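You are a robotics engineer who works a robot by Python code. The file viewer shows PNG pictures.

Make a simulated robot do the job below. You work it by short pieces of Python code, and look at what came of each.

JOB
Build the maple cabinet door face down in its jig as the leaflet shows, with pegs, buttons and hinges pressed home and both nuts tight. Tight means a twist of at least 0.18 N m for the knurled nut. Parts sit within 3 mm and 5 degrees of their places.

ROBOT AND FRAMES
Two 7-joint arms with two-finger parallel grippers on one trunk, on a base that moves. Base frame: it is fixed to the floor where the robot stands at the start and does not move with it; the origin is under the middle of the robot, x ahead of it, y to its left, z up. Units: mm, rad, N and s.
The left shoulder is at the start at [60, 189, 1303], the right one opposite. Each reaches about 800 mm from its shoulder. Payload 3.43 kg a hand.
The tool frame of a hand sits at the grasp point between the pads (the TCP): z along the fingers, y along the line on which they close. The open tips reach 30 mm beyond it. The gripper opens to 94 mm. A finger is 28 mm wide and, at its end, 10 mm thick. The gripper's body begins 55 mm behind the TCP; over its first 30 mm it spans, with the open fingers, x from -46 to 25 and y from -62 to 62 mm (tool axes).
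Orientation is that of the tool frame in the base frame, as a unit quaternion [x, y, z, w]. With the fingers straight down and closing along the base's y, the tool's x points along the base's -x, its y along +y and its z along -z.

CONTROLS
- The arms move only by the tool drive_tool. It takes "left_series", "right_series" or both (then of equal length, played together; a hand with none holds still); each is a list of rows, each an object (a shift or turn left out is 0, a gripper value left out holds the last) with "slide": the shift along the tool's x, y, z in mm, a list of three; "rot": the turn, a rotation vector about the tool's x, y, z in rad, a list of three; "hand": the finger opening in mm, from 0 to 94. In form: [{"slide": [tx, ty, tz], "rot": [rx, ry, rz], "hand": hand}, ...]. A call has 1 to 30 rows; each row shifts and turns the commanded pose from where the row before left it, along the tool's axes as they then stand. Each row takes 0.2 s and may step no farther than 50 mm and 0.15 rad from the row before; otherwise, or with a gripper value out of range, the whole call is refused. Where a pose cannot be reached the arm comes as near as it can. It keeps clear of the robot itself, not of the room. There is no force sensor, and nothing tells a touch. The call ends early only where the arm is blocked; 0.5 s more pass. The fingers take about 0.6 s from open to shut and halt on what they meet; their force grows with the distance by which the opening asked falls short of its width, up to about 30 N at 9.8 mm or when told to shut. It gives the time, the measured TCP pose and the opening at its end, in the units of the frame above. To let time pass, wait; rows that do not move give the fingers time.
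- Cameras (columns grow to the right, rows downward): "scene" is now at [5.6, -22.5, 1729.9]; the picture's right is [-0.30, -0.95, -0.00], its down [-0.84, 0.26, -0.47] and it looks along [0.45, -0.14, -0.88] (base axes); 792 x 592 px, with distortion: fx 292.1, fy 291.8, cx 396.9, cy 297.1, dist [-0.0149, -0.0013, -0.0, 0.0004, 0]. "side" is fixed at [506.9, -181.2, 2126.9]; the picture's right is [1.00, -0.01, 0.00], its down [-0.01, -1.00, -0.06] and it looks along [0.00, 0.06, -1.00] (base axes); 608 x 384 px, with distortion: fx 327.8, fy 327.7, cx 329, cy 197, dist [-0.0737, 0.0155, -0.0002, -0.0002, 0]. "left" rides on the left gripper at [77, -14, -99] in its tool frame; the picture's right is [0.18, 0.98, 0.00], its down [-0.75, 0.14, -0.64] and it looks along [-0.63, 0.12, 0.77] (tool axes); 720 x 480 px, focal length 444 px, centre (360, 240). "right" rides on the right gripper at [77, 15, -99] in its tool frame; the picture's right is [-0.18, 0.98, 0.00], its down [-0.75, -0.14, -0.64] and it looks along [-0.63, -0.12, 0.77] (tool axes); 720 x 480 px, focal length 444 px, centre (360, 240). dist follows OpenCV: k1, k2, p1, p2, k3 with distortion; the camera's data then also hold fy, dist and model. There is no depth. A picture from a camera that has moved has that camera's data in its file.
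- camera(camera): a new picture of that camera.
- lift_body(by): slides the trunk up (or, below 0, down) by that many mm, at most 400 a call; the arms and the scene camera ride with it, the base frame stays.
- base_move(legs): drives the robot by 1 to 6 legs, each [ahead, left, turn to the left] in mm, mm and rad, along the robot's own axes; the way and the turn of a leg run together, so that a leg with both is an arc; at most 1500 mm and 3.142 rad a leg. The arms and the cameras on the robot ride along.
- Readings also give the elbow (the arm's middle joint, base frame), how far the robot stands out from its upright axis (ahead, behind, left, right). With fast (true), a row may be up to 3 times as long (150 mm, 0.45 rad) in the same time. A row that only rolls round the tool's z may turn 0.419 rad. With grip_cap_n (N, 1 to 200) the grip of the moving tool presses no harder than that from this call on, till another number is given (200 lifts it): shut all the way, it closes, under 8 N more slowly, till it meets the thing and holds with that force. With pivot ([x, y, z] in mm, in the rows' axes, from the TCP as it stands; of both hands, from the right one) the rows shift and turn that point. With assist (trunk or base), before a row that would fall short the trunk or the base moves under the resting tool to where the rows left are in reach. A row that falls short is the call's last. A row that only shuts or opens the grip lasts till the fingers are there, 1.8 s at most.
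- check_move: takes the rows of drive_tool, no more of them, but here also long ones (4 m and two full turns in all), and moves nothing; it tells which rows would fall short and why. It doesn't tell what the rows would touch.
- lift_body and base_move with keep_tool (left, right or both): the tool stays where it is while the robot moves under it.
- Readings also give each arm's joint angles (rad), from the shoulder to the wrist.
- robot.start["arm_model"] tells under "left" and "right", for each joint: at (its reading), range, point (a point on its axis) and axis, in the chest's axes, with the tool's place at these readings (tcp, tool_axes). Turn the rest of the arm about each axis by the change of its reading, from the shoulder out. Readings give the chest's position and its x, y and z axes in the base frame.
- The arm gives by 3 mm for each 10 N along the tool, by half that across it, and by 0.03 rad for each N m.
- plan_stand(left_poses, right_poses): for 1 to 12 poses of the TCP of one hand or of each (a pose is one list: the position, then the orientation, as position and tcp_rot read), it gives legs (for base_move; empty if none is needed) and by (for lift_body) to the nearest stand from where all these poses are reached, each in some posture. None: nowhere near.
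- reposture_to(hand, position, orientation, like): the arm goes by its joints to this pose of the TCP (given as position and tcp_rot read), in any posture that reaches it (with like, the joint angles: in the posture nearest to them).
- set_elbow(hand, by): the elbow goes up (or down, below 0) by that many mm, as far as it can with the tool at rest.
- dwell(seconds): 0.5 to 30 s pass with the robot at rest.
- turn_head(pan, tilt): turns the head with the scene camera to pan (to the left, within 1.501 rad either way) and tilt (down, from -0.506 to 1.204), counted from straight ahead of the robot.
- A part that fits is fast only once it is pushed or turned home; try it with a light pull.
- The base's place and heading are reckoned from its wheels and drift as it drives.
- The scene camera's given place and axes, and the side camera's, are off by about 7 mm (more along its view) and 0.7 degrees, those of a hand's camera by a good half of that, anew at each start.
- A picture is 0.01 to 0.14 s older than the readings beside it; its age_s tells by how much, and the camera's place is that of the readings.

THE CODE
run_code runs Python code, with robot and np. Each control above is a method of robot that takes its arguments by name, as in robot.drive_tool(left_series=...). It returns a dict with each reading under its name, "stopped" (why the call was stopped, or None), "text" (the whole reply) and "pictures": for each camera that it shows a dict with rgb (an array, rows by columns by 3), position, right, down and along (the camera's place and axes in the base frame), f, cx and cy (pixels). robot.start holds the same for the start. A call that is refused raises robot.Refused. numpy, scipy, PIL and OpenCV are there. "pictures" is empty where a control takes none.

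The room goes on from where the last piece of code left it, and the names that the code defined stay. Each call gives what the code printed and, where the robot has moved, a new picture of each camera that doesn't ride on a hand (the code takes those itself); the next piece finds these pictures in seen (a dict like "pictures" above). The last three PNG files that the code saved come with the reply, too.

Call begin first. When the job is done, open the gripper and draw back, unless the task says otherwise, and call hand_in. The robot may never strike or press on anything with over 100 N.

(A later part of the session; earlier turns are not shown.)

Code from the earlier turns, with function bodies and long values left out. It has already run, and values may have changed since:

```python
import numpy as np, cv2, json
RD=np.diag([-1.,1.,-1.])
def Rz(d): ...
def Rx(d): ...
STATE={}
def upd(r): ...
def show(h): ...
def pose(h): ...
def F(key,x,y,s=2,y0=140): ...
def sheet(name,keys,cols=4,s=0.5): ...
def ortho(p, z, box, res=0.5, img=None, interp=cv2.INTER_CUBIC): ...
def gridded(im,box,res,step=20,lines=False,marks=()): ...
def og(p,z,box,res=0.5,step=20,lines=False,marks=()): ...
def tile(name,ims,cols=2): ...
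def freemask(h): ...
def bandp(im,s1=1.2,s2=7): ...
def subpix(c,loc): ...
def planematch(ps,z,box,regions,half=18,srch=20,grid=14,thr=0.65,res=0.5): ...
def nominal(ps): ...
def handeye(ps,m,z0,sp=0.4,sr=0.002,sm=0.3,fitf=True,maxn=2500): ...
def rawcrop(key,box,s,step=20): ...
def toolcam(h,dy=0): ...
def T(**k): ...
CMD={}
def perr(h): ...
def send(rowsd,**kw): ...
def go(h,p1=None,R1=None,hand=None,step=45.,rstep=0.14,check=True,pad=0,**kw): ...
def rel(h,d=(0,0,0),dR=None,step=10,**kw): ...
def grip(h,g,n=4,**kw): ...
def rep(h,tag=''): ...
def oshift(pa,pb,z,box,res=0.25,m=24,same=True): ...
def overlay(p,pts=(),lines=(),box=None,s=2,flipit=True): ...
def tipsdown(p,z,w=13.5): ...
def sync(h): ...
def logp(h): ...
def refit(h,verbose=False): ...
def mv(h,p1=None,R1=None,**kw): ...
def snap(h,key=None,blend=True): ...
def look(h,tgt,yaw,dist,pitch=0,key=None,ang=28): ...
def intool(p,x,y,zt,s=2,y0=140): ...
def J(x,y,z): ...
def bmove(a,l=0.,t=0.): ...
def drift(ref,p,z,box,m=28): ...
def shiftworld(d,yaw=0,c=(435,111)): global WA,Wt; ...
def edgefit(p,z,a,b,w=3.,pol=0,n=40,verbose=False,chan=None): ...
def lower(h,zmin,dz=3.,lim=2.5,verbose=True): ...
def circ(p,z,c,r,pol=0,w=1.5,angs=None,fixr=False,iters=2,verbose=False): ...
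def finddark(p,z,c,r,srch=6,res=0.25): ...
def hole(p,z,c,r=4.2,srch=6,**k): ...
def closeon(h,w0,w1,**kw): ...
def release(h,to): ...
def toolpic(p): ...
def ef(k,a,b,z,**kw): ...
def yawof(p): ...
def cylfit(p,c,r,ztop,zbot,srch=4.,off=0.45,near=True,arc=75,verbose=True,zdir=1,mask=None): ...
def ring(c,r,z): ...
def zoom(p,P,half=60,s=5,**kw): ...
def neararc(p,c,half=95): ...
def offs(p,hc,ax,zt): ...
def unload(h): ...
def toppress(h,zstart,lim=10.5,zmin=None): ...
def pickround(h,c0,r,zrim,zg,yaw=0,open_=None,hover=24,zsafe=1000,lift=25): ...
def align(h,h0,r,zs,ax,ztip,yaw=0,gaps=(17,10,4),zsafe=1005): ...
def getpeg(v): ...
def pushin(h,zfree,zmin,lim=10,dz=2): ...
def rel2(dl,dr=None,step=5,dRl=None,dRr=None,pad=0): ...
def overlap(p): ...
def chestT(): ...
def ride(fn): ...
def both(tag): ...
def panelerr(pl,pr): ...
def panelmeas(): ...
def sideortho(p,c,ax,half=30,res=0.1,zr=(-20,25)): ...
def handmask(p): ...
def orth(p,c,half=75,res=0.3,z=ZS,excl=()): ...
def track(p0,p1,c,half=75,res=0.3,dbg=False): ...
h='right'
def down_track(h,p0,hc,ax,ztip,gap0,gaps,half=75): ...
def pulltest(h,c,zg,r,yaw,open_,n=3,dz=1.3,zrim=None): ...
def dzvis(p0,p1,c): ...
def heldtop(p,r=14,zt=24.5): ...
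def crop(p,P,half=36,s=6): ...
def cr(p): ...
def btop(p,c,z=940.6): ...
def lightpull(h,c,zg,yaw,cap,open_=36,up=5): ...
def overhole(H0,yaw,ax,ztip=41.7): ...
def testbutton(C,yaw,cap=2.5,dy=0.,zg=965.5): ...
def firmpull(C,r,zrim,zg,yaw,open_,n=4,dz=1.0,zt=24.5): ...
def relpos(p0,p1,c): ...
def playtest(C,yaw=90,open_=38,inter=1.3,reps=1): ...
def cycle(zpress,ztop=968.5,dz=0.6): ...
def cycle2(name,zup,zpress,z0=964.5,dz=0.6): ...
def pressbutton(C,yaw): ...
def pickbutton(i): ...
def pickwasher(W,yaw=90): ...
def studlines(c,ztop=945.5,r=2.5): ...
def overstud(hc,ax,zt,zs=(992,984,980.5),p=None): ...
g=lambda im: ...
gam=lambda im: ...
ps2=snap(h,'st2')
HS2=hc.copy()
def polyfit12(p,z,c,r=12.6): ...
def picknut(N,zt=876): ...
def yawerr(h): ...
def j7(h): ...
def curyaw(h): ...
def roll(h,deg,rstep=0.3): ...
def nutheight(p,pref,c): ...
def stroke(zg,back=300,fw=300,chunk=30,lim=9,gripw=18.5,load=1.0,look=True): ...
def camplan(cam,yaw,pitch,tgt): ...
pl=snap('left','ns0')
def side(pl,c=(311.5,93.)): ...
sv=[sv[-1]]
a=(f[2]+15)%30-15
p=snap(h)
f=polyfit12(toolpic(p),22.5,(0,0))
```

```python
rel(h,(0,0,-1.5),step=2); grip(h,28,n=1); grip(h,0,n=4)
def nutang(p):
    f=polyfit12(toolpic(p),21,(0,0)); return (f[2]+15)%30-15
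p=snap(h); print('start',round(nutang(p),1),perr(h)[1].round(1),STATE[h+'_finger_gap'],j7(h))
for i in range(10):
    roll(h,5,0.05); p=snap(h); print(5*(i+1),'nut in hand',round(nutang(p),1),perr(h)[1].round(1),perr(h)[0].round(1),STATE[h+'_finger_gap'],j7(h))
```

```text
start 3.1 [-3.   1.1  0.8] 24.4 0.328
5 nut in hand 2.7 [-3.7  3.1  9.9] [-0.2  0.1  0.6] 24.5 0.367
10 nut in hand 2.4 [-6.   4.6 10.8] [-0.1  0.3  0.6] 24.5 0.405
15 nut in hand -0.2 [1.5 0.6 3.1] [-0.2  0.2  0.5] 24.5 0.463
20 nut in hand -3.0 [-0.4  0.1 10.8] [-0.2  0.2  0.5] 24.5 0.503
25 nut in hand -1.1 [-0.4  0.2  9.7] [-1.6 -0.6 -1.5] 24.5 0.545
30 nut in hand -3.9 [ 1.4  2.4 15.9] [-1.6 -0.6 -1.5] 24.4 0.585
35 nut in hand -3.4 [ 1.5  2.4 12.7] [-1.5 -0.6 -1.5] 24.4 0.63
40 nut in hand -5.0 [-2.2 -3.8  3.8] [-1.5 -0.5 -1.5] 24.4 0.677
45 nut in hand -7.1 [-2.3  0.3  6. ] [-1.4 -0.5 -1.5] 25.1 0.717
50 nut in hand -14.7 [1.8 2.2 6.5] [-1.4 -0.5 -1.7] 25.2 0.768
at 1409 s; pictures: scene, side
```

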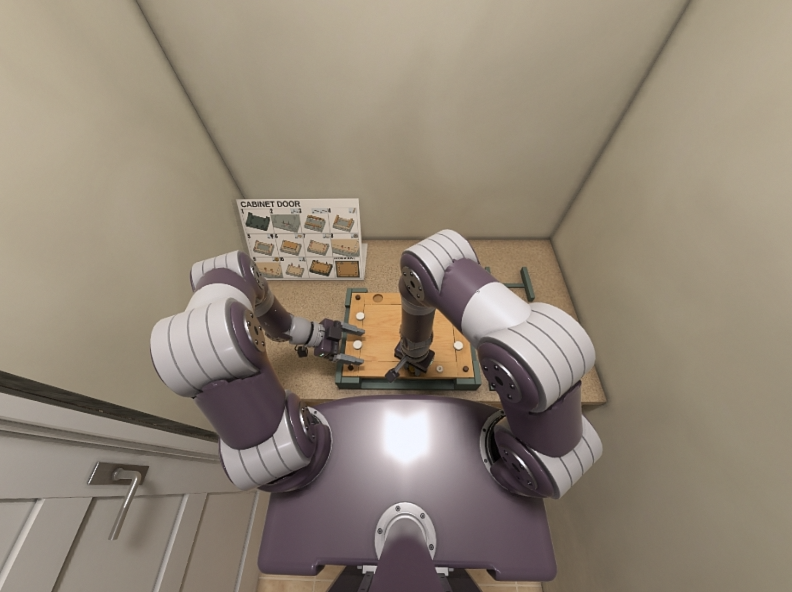

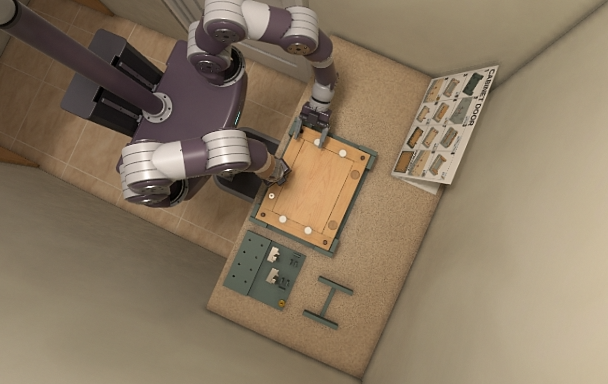

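```python
roll(h,-0.5,0.05); release(h,36); rel(h,(0,0,45),step=10)
mv('left',CMD['left'][0]+[20,20,80],CMD['left'][1]); mv('left',np.array([400,480,1100.]),Rz(0)@RD)
mv(h,np.array([340,40,1030.]),Rz(30)@RD); mv(h,np.array([380,-120,1030.]),Rz(90)@RD,hand=36)
N2=(498.5,-340.)
mv(h,np.array([*N2,1010.]),Rz(90)@RD); mv(h,np.array([*N2,935.]),Rz(90)@RD,step=20,pad=1); pb=snap(h,'n1')
print(polyfit12(pb,876,N2)); show(h)
tile('a.png',[pb['rgb'],np.array(og(pb,876,(477,519,-361,-319),res=0.09,step=5))])
```

```text
[ 500.47 -339.2   -12.4    12.56]
right p [ 499.47 -340.03  934.4 ] z [0.0, 0.004, -1.0] y [-1.0, -0.001, -0.0] gap 35.9 q [0.565, 1.23, 0.244, 1.033, 0.005, 0.634, -2.147] elb [207.0, -360.4, 1335.9] chest z 1303.3
at 1426 s; pictures: scene, side, a.png
```

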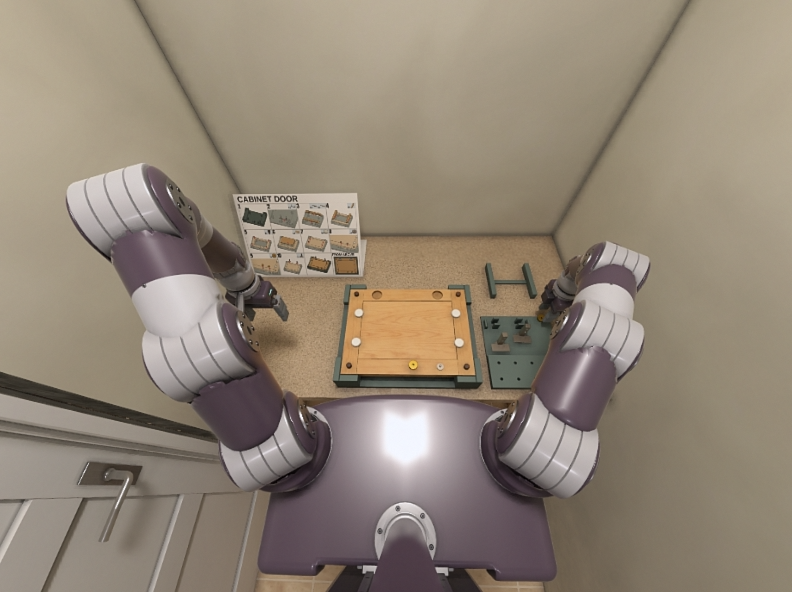

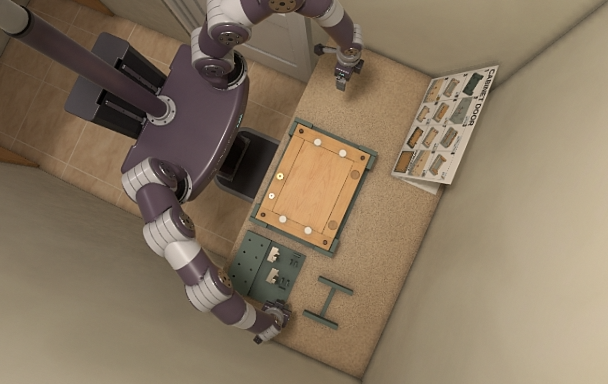

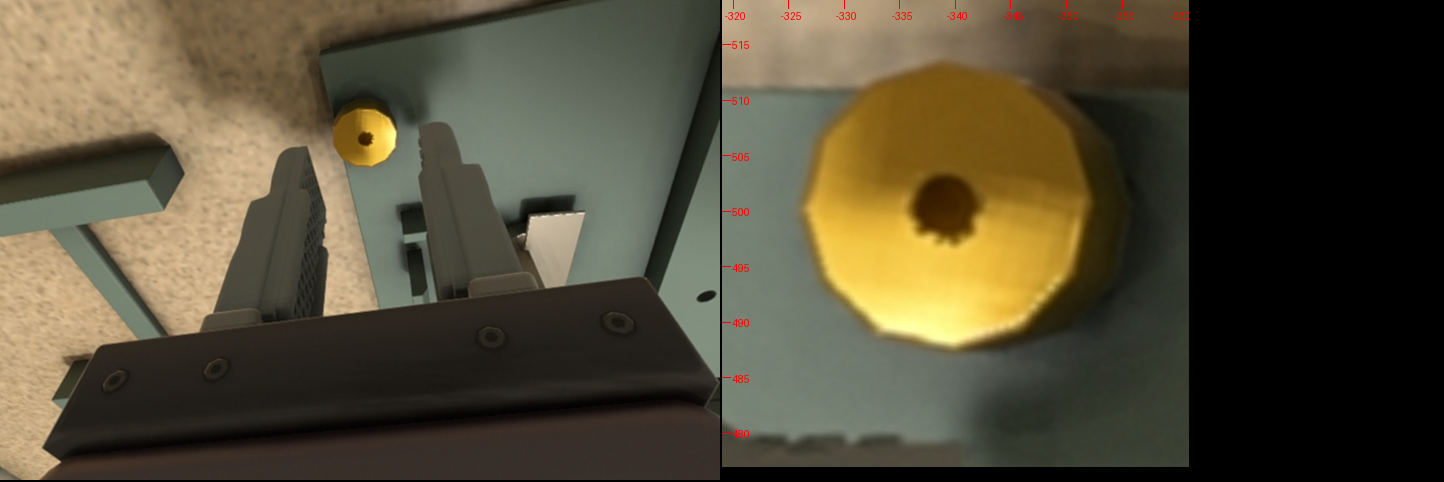

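```python
pn=picknut((500.4,-339.2))
tq=toolpic(pn); b=circ(tq,23.3,(0,0),2.8,pol=1,w=1.8); print(b); AXN=b[0]
mv(h,np.array([380,-120,1030.]),Rz(90)@RD)
mv(h,np.array([311.5,16.3,1008.]),Rz(90)@RD,pad=1); pn2=snap(h,'st4')
c,q=track(ps2,pn2,HS2,half=100); print(c)
w=circ(pn2,934.8,c,9.65,pol=0,w=1.5,angs=np.r_[neararc(pn2,c,110)]); print('washer',w)
tile('a.png',[gam(np.array(og(pn2,943,(300,324,0,28),res=0.06,step=2))),gam(zoom(pn2,[*c,940],40,6,lines=[ring(c,2.5,943),ring(c,2.8,934.8)]))])
show(h)
```

```text
nut [ 500.48 -339.17  -12.42   12.55]
nut [ 500.11 -339.96  -13.02   12.64] corr [ 0.71 -0.43  0.  ]
grasp right cmd [ 500.62 -339.49  898.8 ] err [-1.52 -0.94  0.3 ] mrad [ 1.3  1.6 -2.8] gap 24.1 chest 1303.3
(array([-1.26, -0.25]), np.float64(2.8229091879905517), np.float64(0.03274743936780755))
  track shift [-0.32 -0.14] scale%% 0.48 ncc 0.98
[311.95  15.84]
washer (array([311.71,  16.61]), np.float64(9.616236175763651), np.float64(0.03634551811871489))
right p [ 311.97   16.87 1009.5 ] z [0.001, 0.002, -1.0] y [-1.0, 0.004, -0.001] gap 24.1 q [-0.361, 0.236, 0.962, 1.885, 0.03, 0.058, -1.243] elb [235.0, -117.1, 1483.2] chest z 1301.6
at 1438 s; pictures: scene, side, a.png
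```

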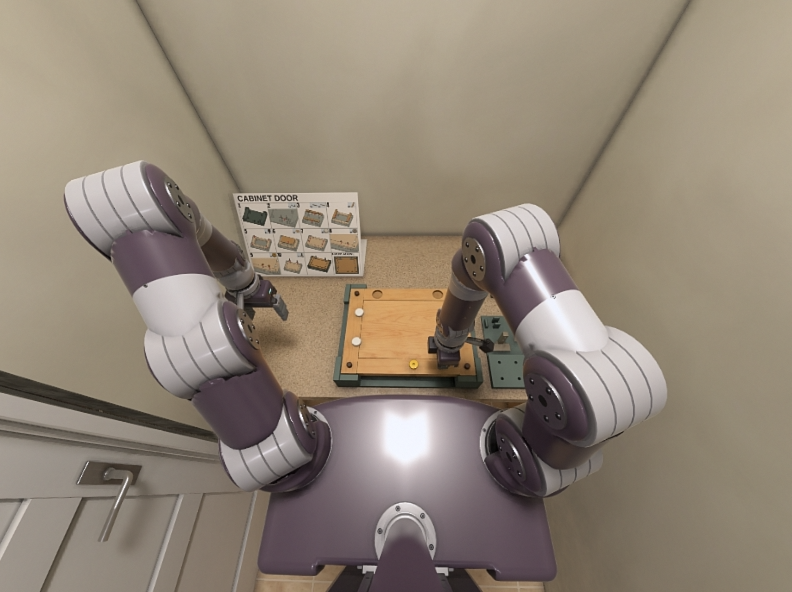

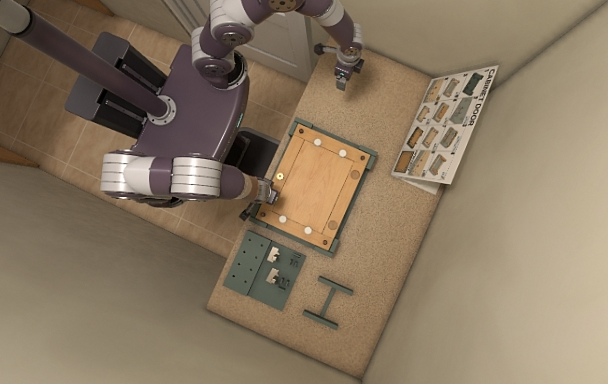

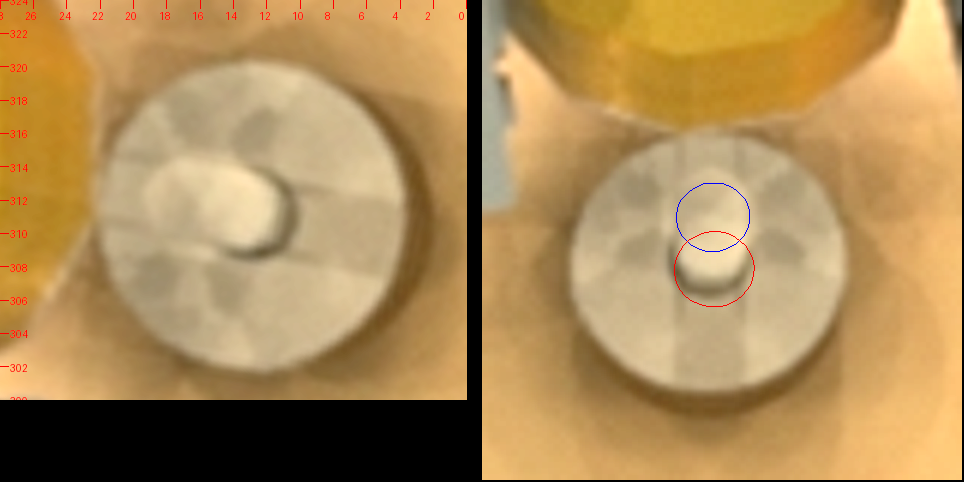

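```python
AXN=(-0.55,-0.12); HN2=np.array([311.9,16.7])
d,p,c=down_track(h,pn2,HN2,AXN,22.1,1008,(993,985,981.5),half=100)
rel(h,d*0.7+[0,0,-1.5],step=2); pref=snap(h,'nref2'); zref=CMD[h][0][2]; print(zref,pref['tp'])
for i in range(10):
    rel(h,(0,0,-1.2),step=2); p=snap(h); e=perr(h)[0]; x,q=dzvis(pref,p,c); print(round(CMD[h][0][2],1),e.round(1),'vis',x,'lag',round(x[2]-(CMD[h][0][2]-zref),1))
    if x[2]-(CMD[h][0][2]-zref)>1.6: break
tile('a.png',[gam(zoom(toolpic(pref),[0,0,25],56,4)),gam(zoom(toolpic(p),[0,0,25],56,4))])
```

```text
off [-0.03 -0.51]
  track shift [-1.17  1.21] scale%% 1.04 ncc 0.98
 off [-1.39  1.28]
  track shift [-0.78  0.01] scale%% 0.09 ncc 0.97
 off [ 0.38 -0.13]
  track shift [-0.76  0.36] scale%% 0.73 ncc 0.97
 final off [ 0.37 -0.88] z 981.7
980.1632654843173 [310.95  15.55 979.73]
979.0 [ 1.2 -0.8 -1.1] vis [ 0.18 -0.22 -1.57] lag -0.4
977.8 [-0.4 -0.9  0.4] vis [-0.18  0.28 -1.96] lag 0.4
976.6 [ 1.  -1.1 -1.8] vis [-0.14 -0.06 -4.17] lag -0.6
975.4 [ 1.2  0.2 -0.3] vis [-0.3   0.47 -5.15] lag -0.3
974.2 [-0.6  0.3 -1.1] vis [-0.26  0.63 -7.99] lag -2.0
973.0 [-0.5 -0.1  0.2] vis [-0.18  0.37 -7.69] lag -0.5
971.8 [-0.5 -0.1  1.3] vis [-0.2   0.26 -7.96] lag 0.4
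970.6 [-0.5 -0.1  2.5] vis [-0.19  0.25 -7.99] lag 1.6
at 1446 s; pictures: scene, side, a.png
```

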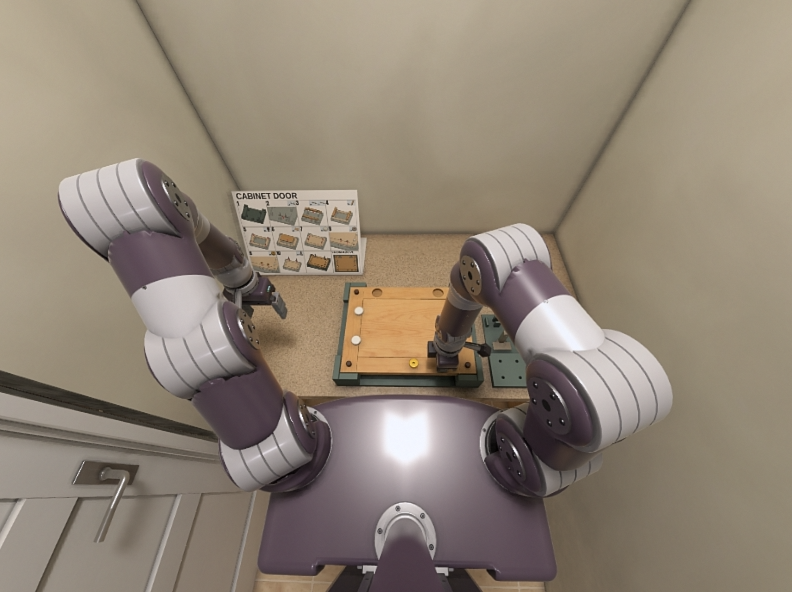

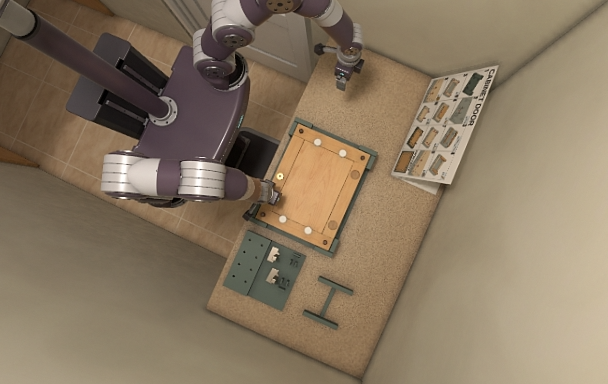

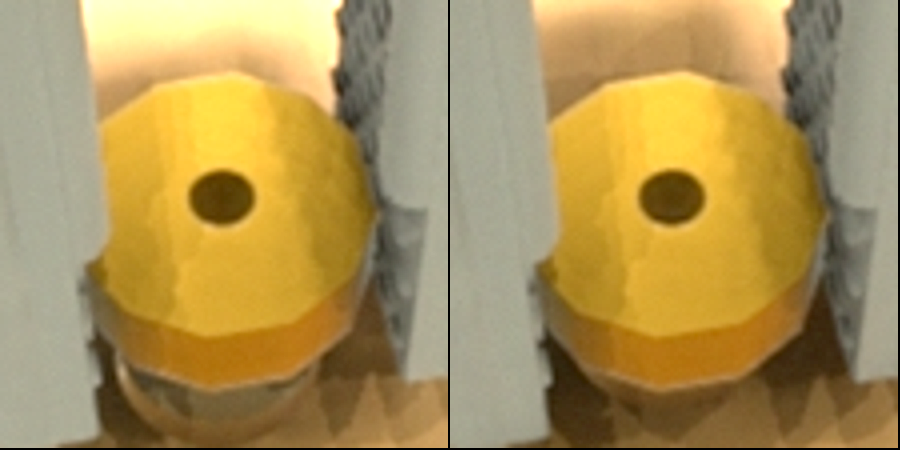

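```python
def nutfit(p,zt):
    f=polyfit12(toolpic(p),zt,(0,0)); f[2]=(f[2]+15)%30-15; return f
def regrip(zg,back,ztop,gripw):
    "open, roll back, centre on the nut, square up with its flats, close"
    rel(h,(0,0,max(0,perr(h)[0][2]-0.5)),step=2); release(h,34); rel(h,(0,0,zg-CMD[h][0][2]),step=3)
    if back: roll(h,-back,0.4)
    p=snap(h); f=nutfit(p,p['tp'][2]-ztop); d=p['tR']@np.array([0,f[1],0]); d[2]=0
    if abs(f[1])>0.4: rel(h,d*0.7,step=2)
    if abs(f[2])>2: roll(h,f[2],0.2)
    grip(h,28,n=1); grip(h,gripw,n=4); return f
def turn(fw,chunk,zt,tol=7,rstep=0.27):
    a0=nutfit(snap(h),zt)[2]; done=0; log=[]
    while done<fw:
        roll(h,chunk,rstep); done+=chunk; f=nutfit(snap(h),zt); da=(f[2]-a0+15)%30-15; e,r=perr(h)
        log.append((done,float(round(da,1)),float(round(r[2])),float(round(e[2],1)),STATE[h+'_finger_gap']))
        if abs(da)>tol: print('slip',log); return True
    print('free',log,'j7',j7(h),'z',pose(h)[0][2].round(1)); return False
rel(h,(0,0,1.0),step=2)
t=turn(200,40,22)
ZT=950.5
for k in range(3):
    if t: break
    f=regrip(972-0.6*k,280,ZT-0.62*k,17); print('regrip',f.round(2),curyaw(h)); rel(h,(0,0,-1.2),step=2)
    t=turn(280,40,21)
p=snap(h); tile('a.png',[p['rgb'],gam(zoom(toolpic(p),[0,0,25],56,4))])
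```

```text
free [(40, 1.1, -2.0, 1.4, 24.1), (80, -0.3, 0.0, 1.3, 24.1), (120, -0.8, -4.0, 1.2, 24.1), (160, -0.4, -1.0, 1.1, 24.1), (200, 2.0, 2.0, 1.1, 24.1)] j7 1.557 z 972.7
regrip [ 1.52 -0.17  6.93 13.13] 163.05819629388117
slip [(40, -2.3, 4.0, -0.2, 24.5), (80, -6.7, 1.0, -0.2, 24.5), (120, -7.3, -3.0, -0.3, 24.5)]
at 1463 s; pictures: scene, side, a.png
```

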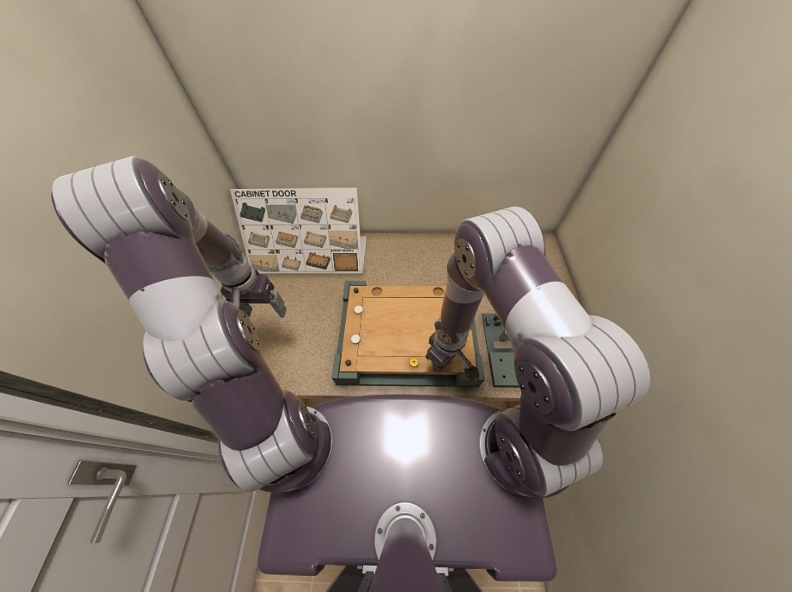

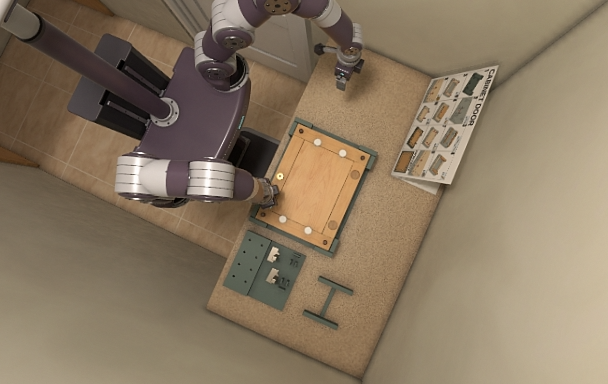

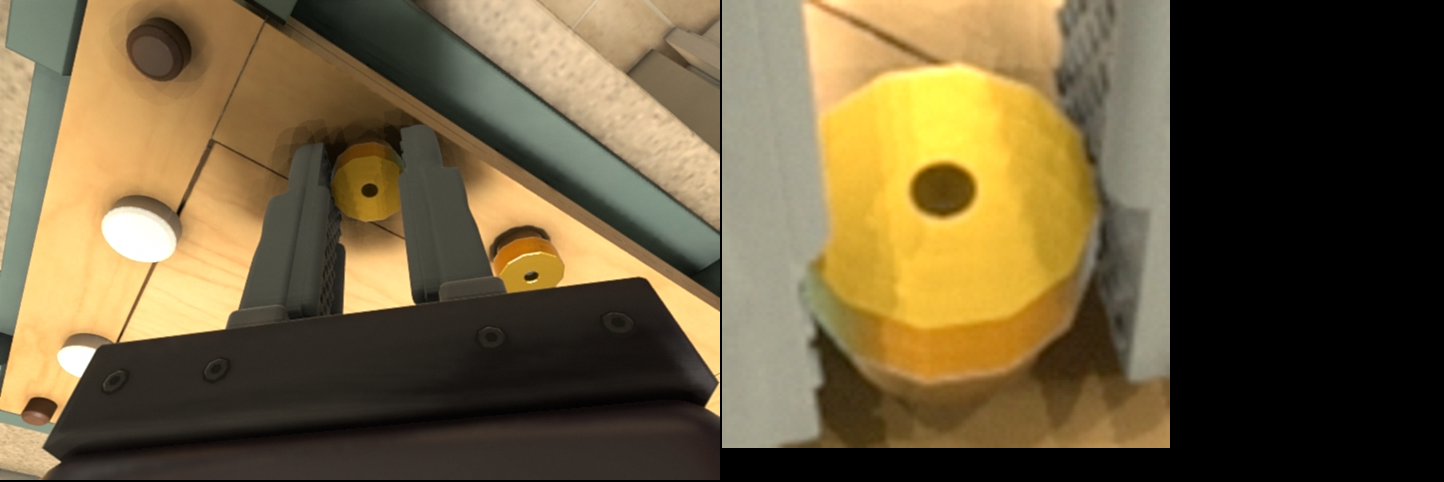

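```python
def turn(fw,chunk,zt,tol=6.5,rstep=0.27):
    a0=nutfit(snap(h),zt)[2]; done=0; log=[]; n=0
    while done<fw:
        roll(h,chunk,rstep); done+=chunk; f=nutfit(snap(h),zt); da=(f[2]-a0+15)%30-15; a0=f[2]; e,r=perr(h)
        log.append((done,float(round(da,1)),float(round(r[2])),float(round(e[2],1)),STATE[h+'_finger_gap']))
        n=n+1 if abs(da)>tol else 0
        if n>=2: print('slip',log); return True
    print('free',log,'j7',j7(h),'z',pose(h)[0][2].round(1)); return False
t=turn(160,40,21)
for k in range(1,4):
    if t: break
    f=regrip(972-0.6*k,280,ZT-0.62*k,17); print('regrip',f.round(2),curyaw(h)); rel(h,(0,0,-1.2),step=2)
    t=turn(280,40,21)
p=snap(h); tile('a.png',[p['rgb'],gam(zoom(toolpic(p),[0,0,25],56,4))]); print(STATE['chest position'])
```

```text
free [(40, -0.0, -3.0, -0.4, 24.5), (80, -0.1, 1.0, -0.5, 24.5), (120, 0.4, 8.0, -0.5, 24.5), (160, -2.8, 1.0, -0.7, 24.5)] j7 1.463 z 970.1
regrip [ 0.3  -0.74 -0.26 13.17] 163.05819629388418
free [(40, -1.5, 0.0, -0.7, 24.9), (80, -0.3, 5.0, -0.8, 24.9), (120, 0.3, 5.0, -0.9, 24.9), (160, -0.4, -1.0, -1.0, 24.9), (200, -0.3, 5.0, -1.0, 24.9), (240, 0.9, 3.0, -0.3, 24.9), (280, 1.6, 1.0, -0.4, 24.9)] j7 1.367 z 969.8
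regrip [  1.74  -0.48 -10.1   13.03] 173.15578018187372
free [(40, 7.9, 6.0, -0.1, 24.8), (80, -4.9, 9.0, -0.2, 24.8), (120, -0.6, 7.0, -0.3, 24.8), (160, 2.2, 9.0, 0.5, 24.8), (200, -2.0, 11.0, 0.4, 24.2), (240, -0.8, 7.0, 0.2, 24.7), (280, 2.9, 10.0, 0.2, 24.4)] j7 1.218 z 969.8
regrip [ 1.08 -0.37  7.97 13.19] 165.1846192104721
free [(40, 1.9, 4.0, -0.5, 24.7), (80, -4.3, 3.0, -0.1, 24.7), (120, 0.8, 7.0, -0.2, 24.7), (160, -1.8, 7.0, -0.3, 24.7), (200, 1.1, 6.0, -0.5, 24.3), (240, 1.1, 10.0, -1.1, 24.3), (280, -1.9, 4.0, -1.2, 24.3)] j7 2.388 z 967.8
[64.4, 97.9, 1294.5]
at 1520 s; pictures: scene, side, a.png
```

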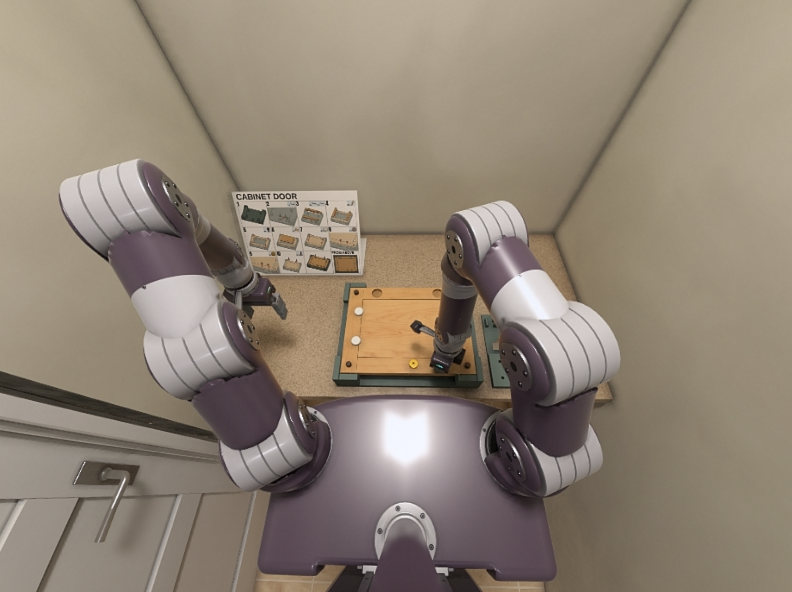

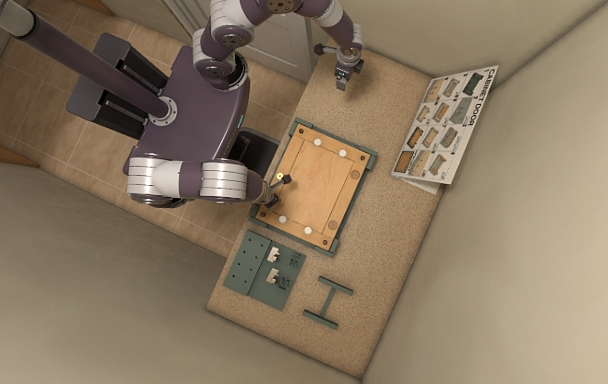

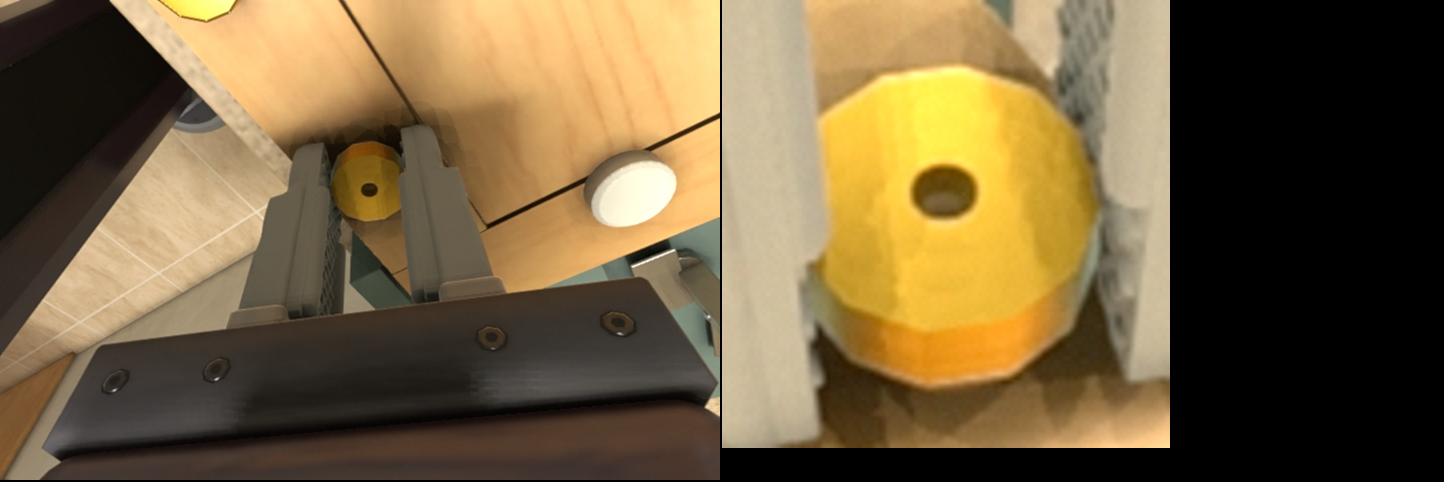

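```python
for k in range(3):
    f=regrip(969.5,240,947.7,0); print('regrip',f.round(2),curyaw(h))
    t=turn(240,10,21,tol=5,rstep=0.1)
    if t: break
p=snap(h); tile('a.png',[p['rgb'],gam(zoom(toolpic(p),[0,0,25],56,4))]); print(STATE['chest position'])
```

```text
regrip [ 1.07 -0.4  -0.02 12.79] 125.18461921047216
free [(10, -1.6, 11.0, -0.5, 24.1), (20, 0.1, 8.0, -0.5, 24.1), (30, -0.4, 5.0, -0.6, 24.1), (40, -1.3, 10.0, -0.6, 24.1), (50, -0.4, 8.0, -0.6, 24.1), (60, -0.2, 8.0, -0.6, 24.1), (70, -0.4, 11.0, -0.6, 24.1), (80, 0.2, 15.0, -0.6, 24.1), (90, -0.8, 5.0, -0.8, 24.1), (100, 0.0, 14.0, -0.8, 24.1), (110, 2.3, 8.0, -0.8, 24.1), (120, -2.2, 13.0, -0.8, 24.1), (130, 4.2, 8.0, -0.8, 24.1), (140, -0.2, 13.0, -1.5, 24.1), (150, -3.1, 13.0, -1.5, 24.1), (160, -1.8, 12.0, -1.5, 24.1), (170, 0.5, 10.0, -1.5, 24.1), (180, 3.6, 17.0, -1.5, 24.1), (190, -3.5, 11.0, -1.4, 24.1), (200, -0.7, 16.0, -1.4, 24.1), (210, 0.2, 12.0, -1.5, 24.1), (220, -1.9, 19.0, -1.5, 24.1), (230, -0.5, 21.0, -1.5, 24.2), (240, 2.4, 13.0, -1.4, 24.2)] j7 2.396 z 968.1
regrip [ 0.64  0.55 -2.55 12.72] 127.73189944122997
slip [(10, 1.5, 16.0, -0.6, 24.2), (20, -9.3, 17.0, -0.6, 24.2), (30, 0.2, 17.0, -0.7, 24.2), (40, -2.1, 15.0, -0.7, 24.7), (50, -9.5, 10.0, -0.8, 25.0), (60, -7.2, 11.0, -1.0, 24.9)]
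[66.2, 98.5, 1304.1]
at 1559 s; pictures: scene, side, a.png
```

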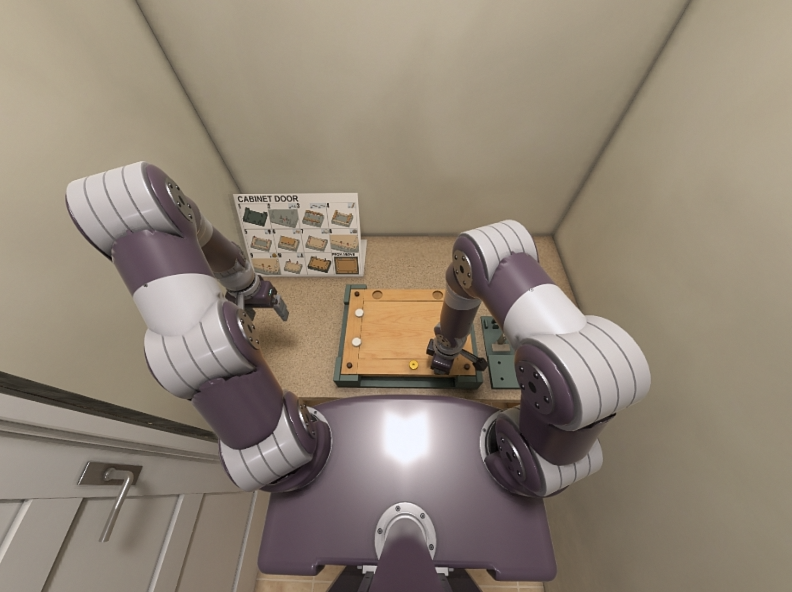

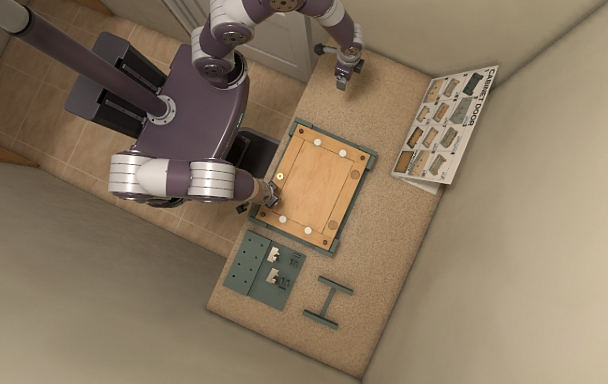

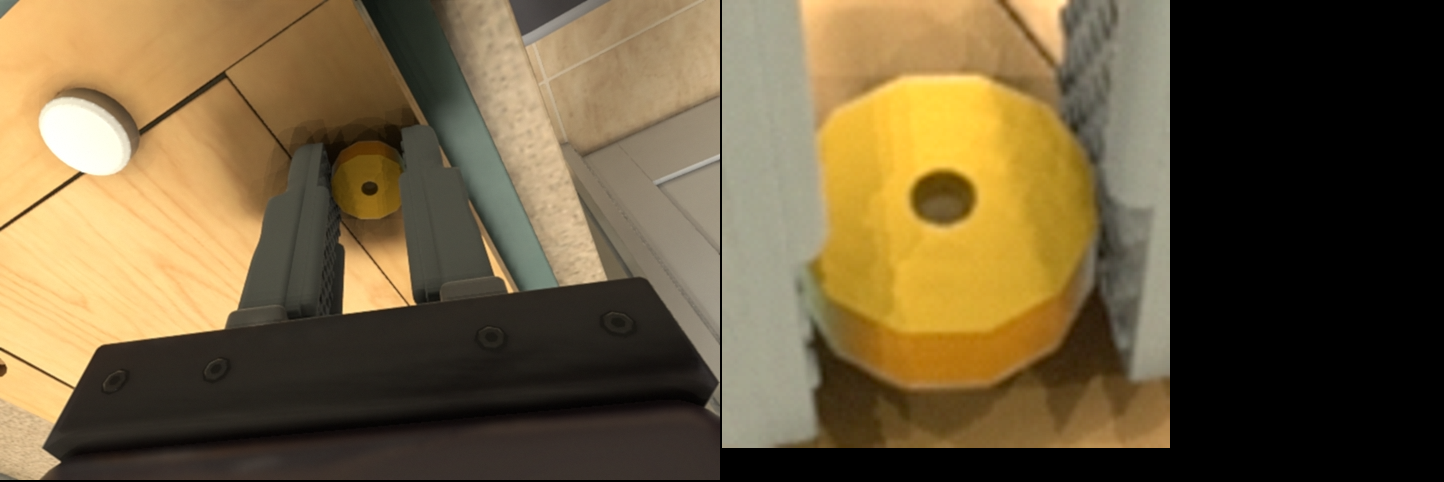

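```python
def twistcheck(ztop,zg,n=3):
    out=[]
    for k in range(n):
        f=regrip(zg,0,ztop,0); r0=perr(h)[1][2]; y0=curyaw(h)
        roll(h,7,0.04); r1=perr(h)[1][2]; q1=np.array(STATE[h+'_joint angles']); a1=nutfit(snap(h),21)[2]
        release(h,34); robot.dwell(seconds=0.5); upd(robot.camera(camera=h)); r2=perr(h)[1][2]; q2=np.array(STATE[h+'_joint angles'])
        p=snap(h); a2=nutfit(p,p['tp'][2]-ztop)[2]
        print('flat was',round(f[2],1),'lag: gripped %.0f turned %.0f released %.0f'%(r0,r1,r2),'dq',((q2-q1)*1000).round(0),'nut now',round(a2,1),'-> nut moved',round(7+a2,1),'yaw',round(y0))
release(h,34); roll(h,-20,0.2)
twistcheck(947.5,969)
```

```text
flat was -1.2 lag: gripped 10 turned 24 released 8 dq [  2.  19. -30.  19.   9.  -5.   7.] nut now -4.8 -> nut moved 2.2 yaw 88
flat was -4.8 lag: gripped 6 turned 22 released 10 dq [ 0.  2. -2.  2.  5. -4.  5.] nut now -4.9 -> nut moved 2.1 yaw 86
flat was -5.4 lag: gripped 10 turned 21 released 10 dq [  2.  10. -16.  12.   7.  -5.   5.] nut now -4.3 -> nut moved 2.7 yaw 84
at 1585 s; pictures: scene, side
```

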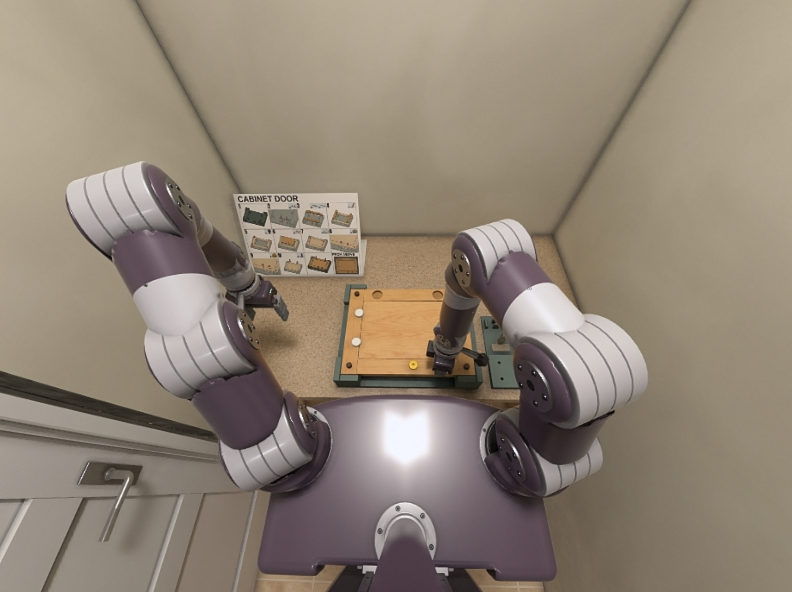

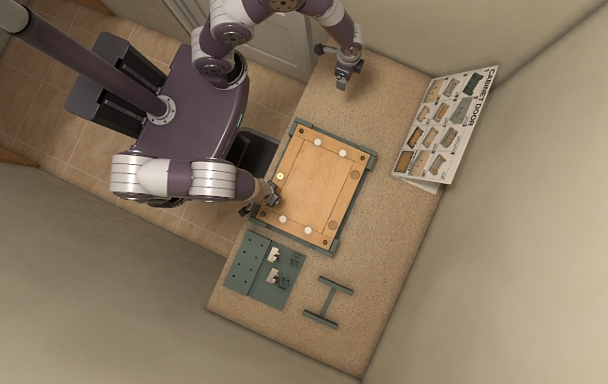

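```python
rel(h,(0,0,40),step=10)
mv(h,np.array([311.5,93.3,1005.]),Rz(90)@RD,hand=36); mv(h,np.array([311.5,93.3,988.]),Rz(90)@RD,step=8,pad=1)
p=snap(h); f=polyfit12(p,947.3,(311.5,93.3)); print(f); d=np.r_[f[:2],0]-p['tp']; d[2]=0; assert np.linalg.norm(d)<4
rel(h,d+[0,0,-8],step=6); rel(h,(0,0,969-CMD[h][0][2]),step=5)
twistcheck(947.5,969)
```

```text
[312.87  93.21 -15.62  12.64]
flat was -12.7 lag: gripped 5 turned 18 released 6 dq [ -1.  -9.  15. -10.   8.   7.   4.] nut now -4.9 -> nut moved 2.1 yaw 103
flat was -4.9 lag: gripped 9 turned 14 released 8 dq [  0.  14. -23.  12.   0.   2.   5.] nut now -4.5 -> nut moved 2.5 yaw 101
flat was -4.8 lag: gripped 9 turned 21 released 7 dq [  4.   7. -14.  10.   5.  -7.   3.] nut now -6.4 -> nut moved 0.6 yaw 98
at 1615 s; pictures: scene, side
```

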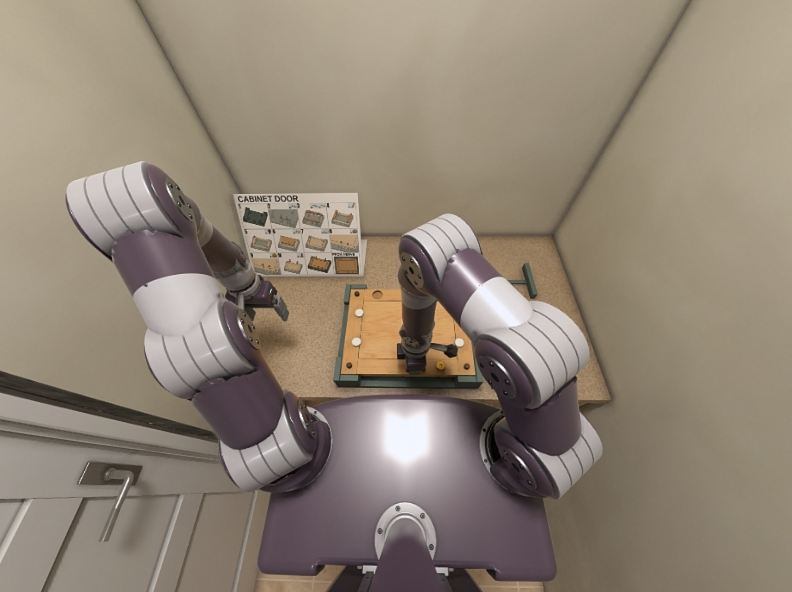

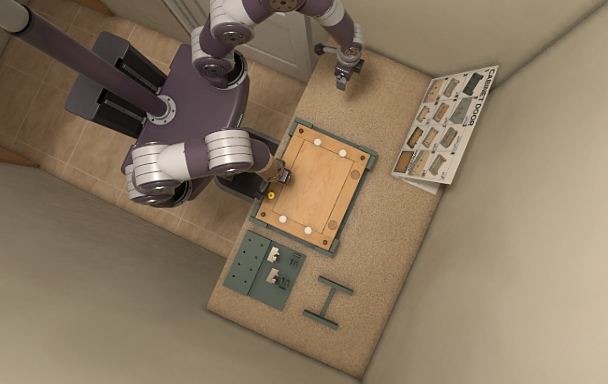

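```python
rel(h,(0,0,50),step=10); sync(h)
mv(h,np.array([400,-100,1030.]),Rz(90)@RD,hand=60)
mv(h,np.array([415,-175,1010.]),Rz(90)@RD,pad=1); pa=snap(h,'g1')
mv(h,np.array([415,-185,1010.]),Rz(0)@RD,pad=1); pb=snap(h,'g2')
mv(h,np.array([415,-205,1010.]),Rz(-90)@RD,pad=1); pc=snap(h,'g3')
mv(h,np.array([420,-200,1010.]),Rz(-160)@RD,pad=1); pd=snap(h,'g4')
tile('a.png',[x['rgb'][::-1,::-1] for x in (pa,pb,pc,pd)])
```

```text
at 1628 s; pictures: scene, side, a.png
```

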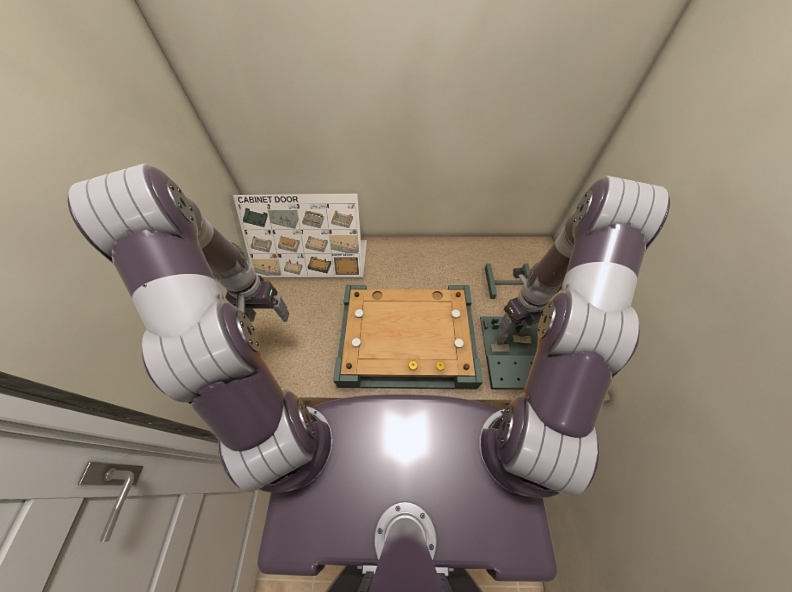

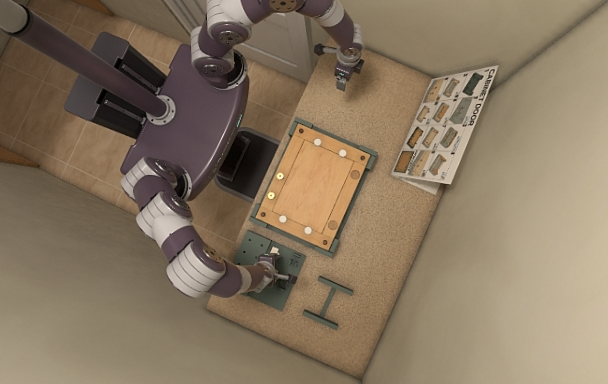

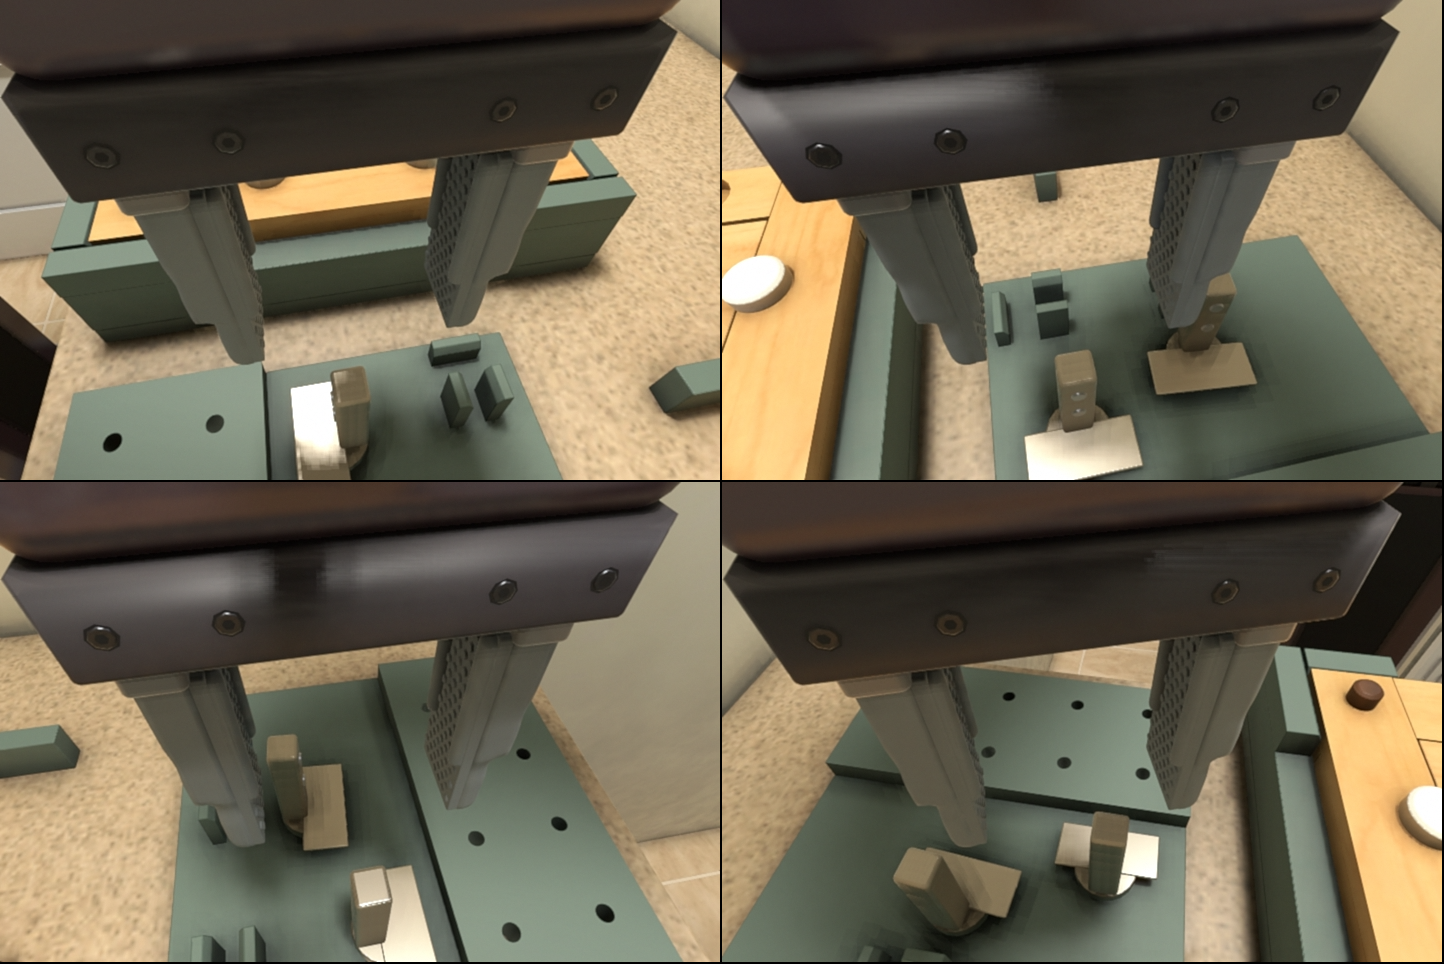

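```python
mv(h,np.array([395,-200,990.]),Rz(-170)@RD,pad=1); pe=snap(h,'g5')
box=(365,440,-222,-147)
tile('a.png',[np.array(og(x,935.5,box,res=0.16,step=5)) for x in (pb,pc,pe)],cols=3)
tile('b.png',[np.array(og(x,879,box,res=0.16,step=5)) for x in (pb,pc,pe)],cols=3)
tile('c.png',[pe['rgb'][::-1,::-1],zoom(pe,[410,-184,890],80,3)])
```

```text
at 1629 s; pictures: scene, side, a.png, b.png, c.png
```

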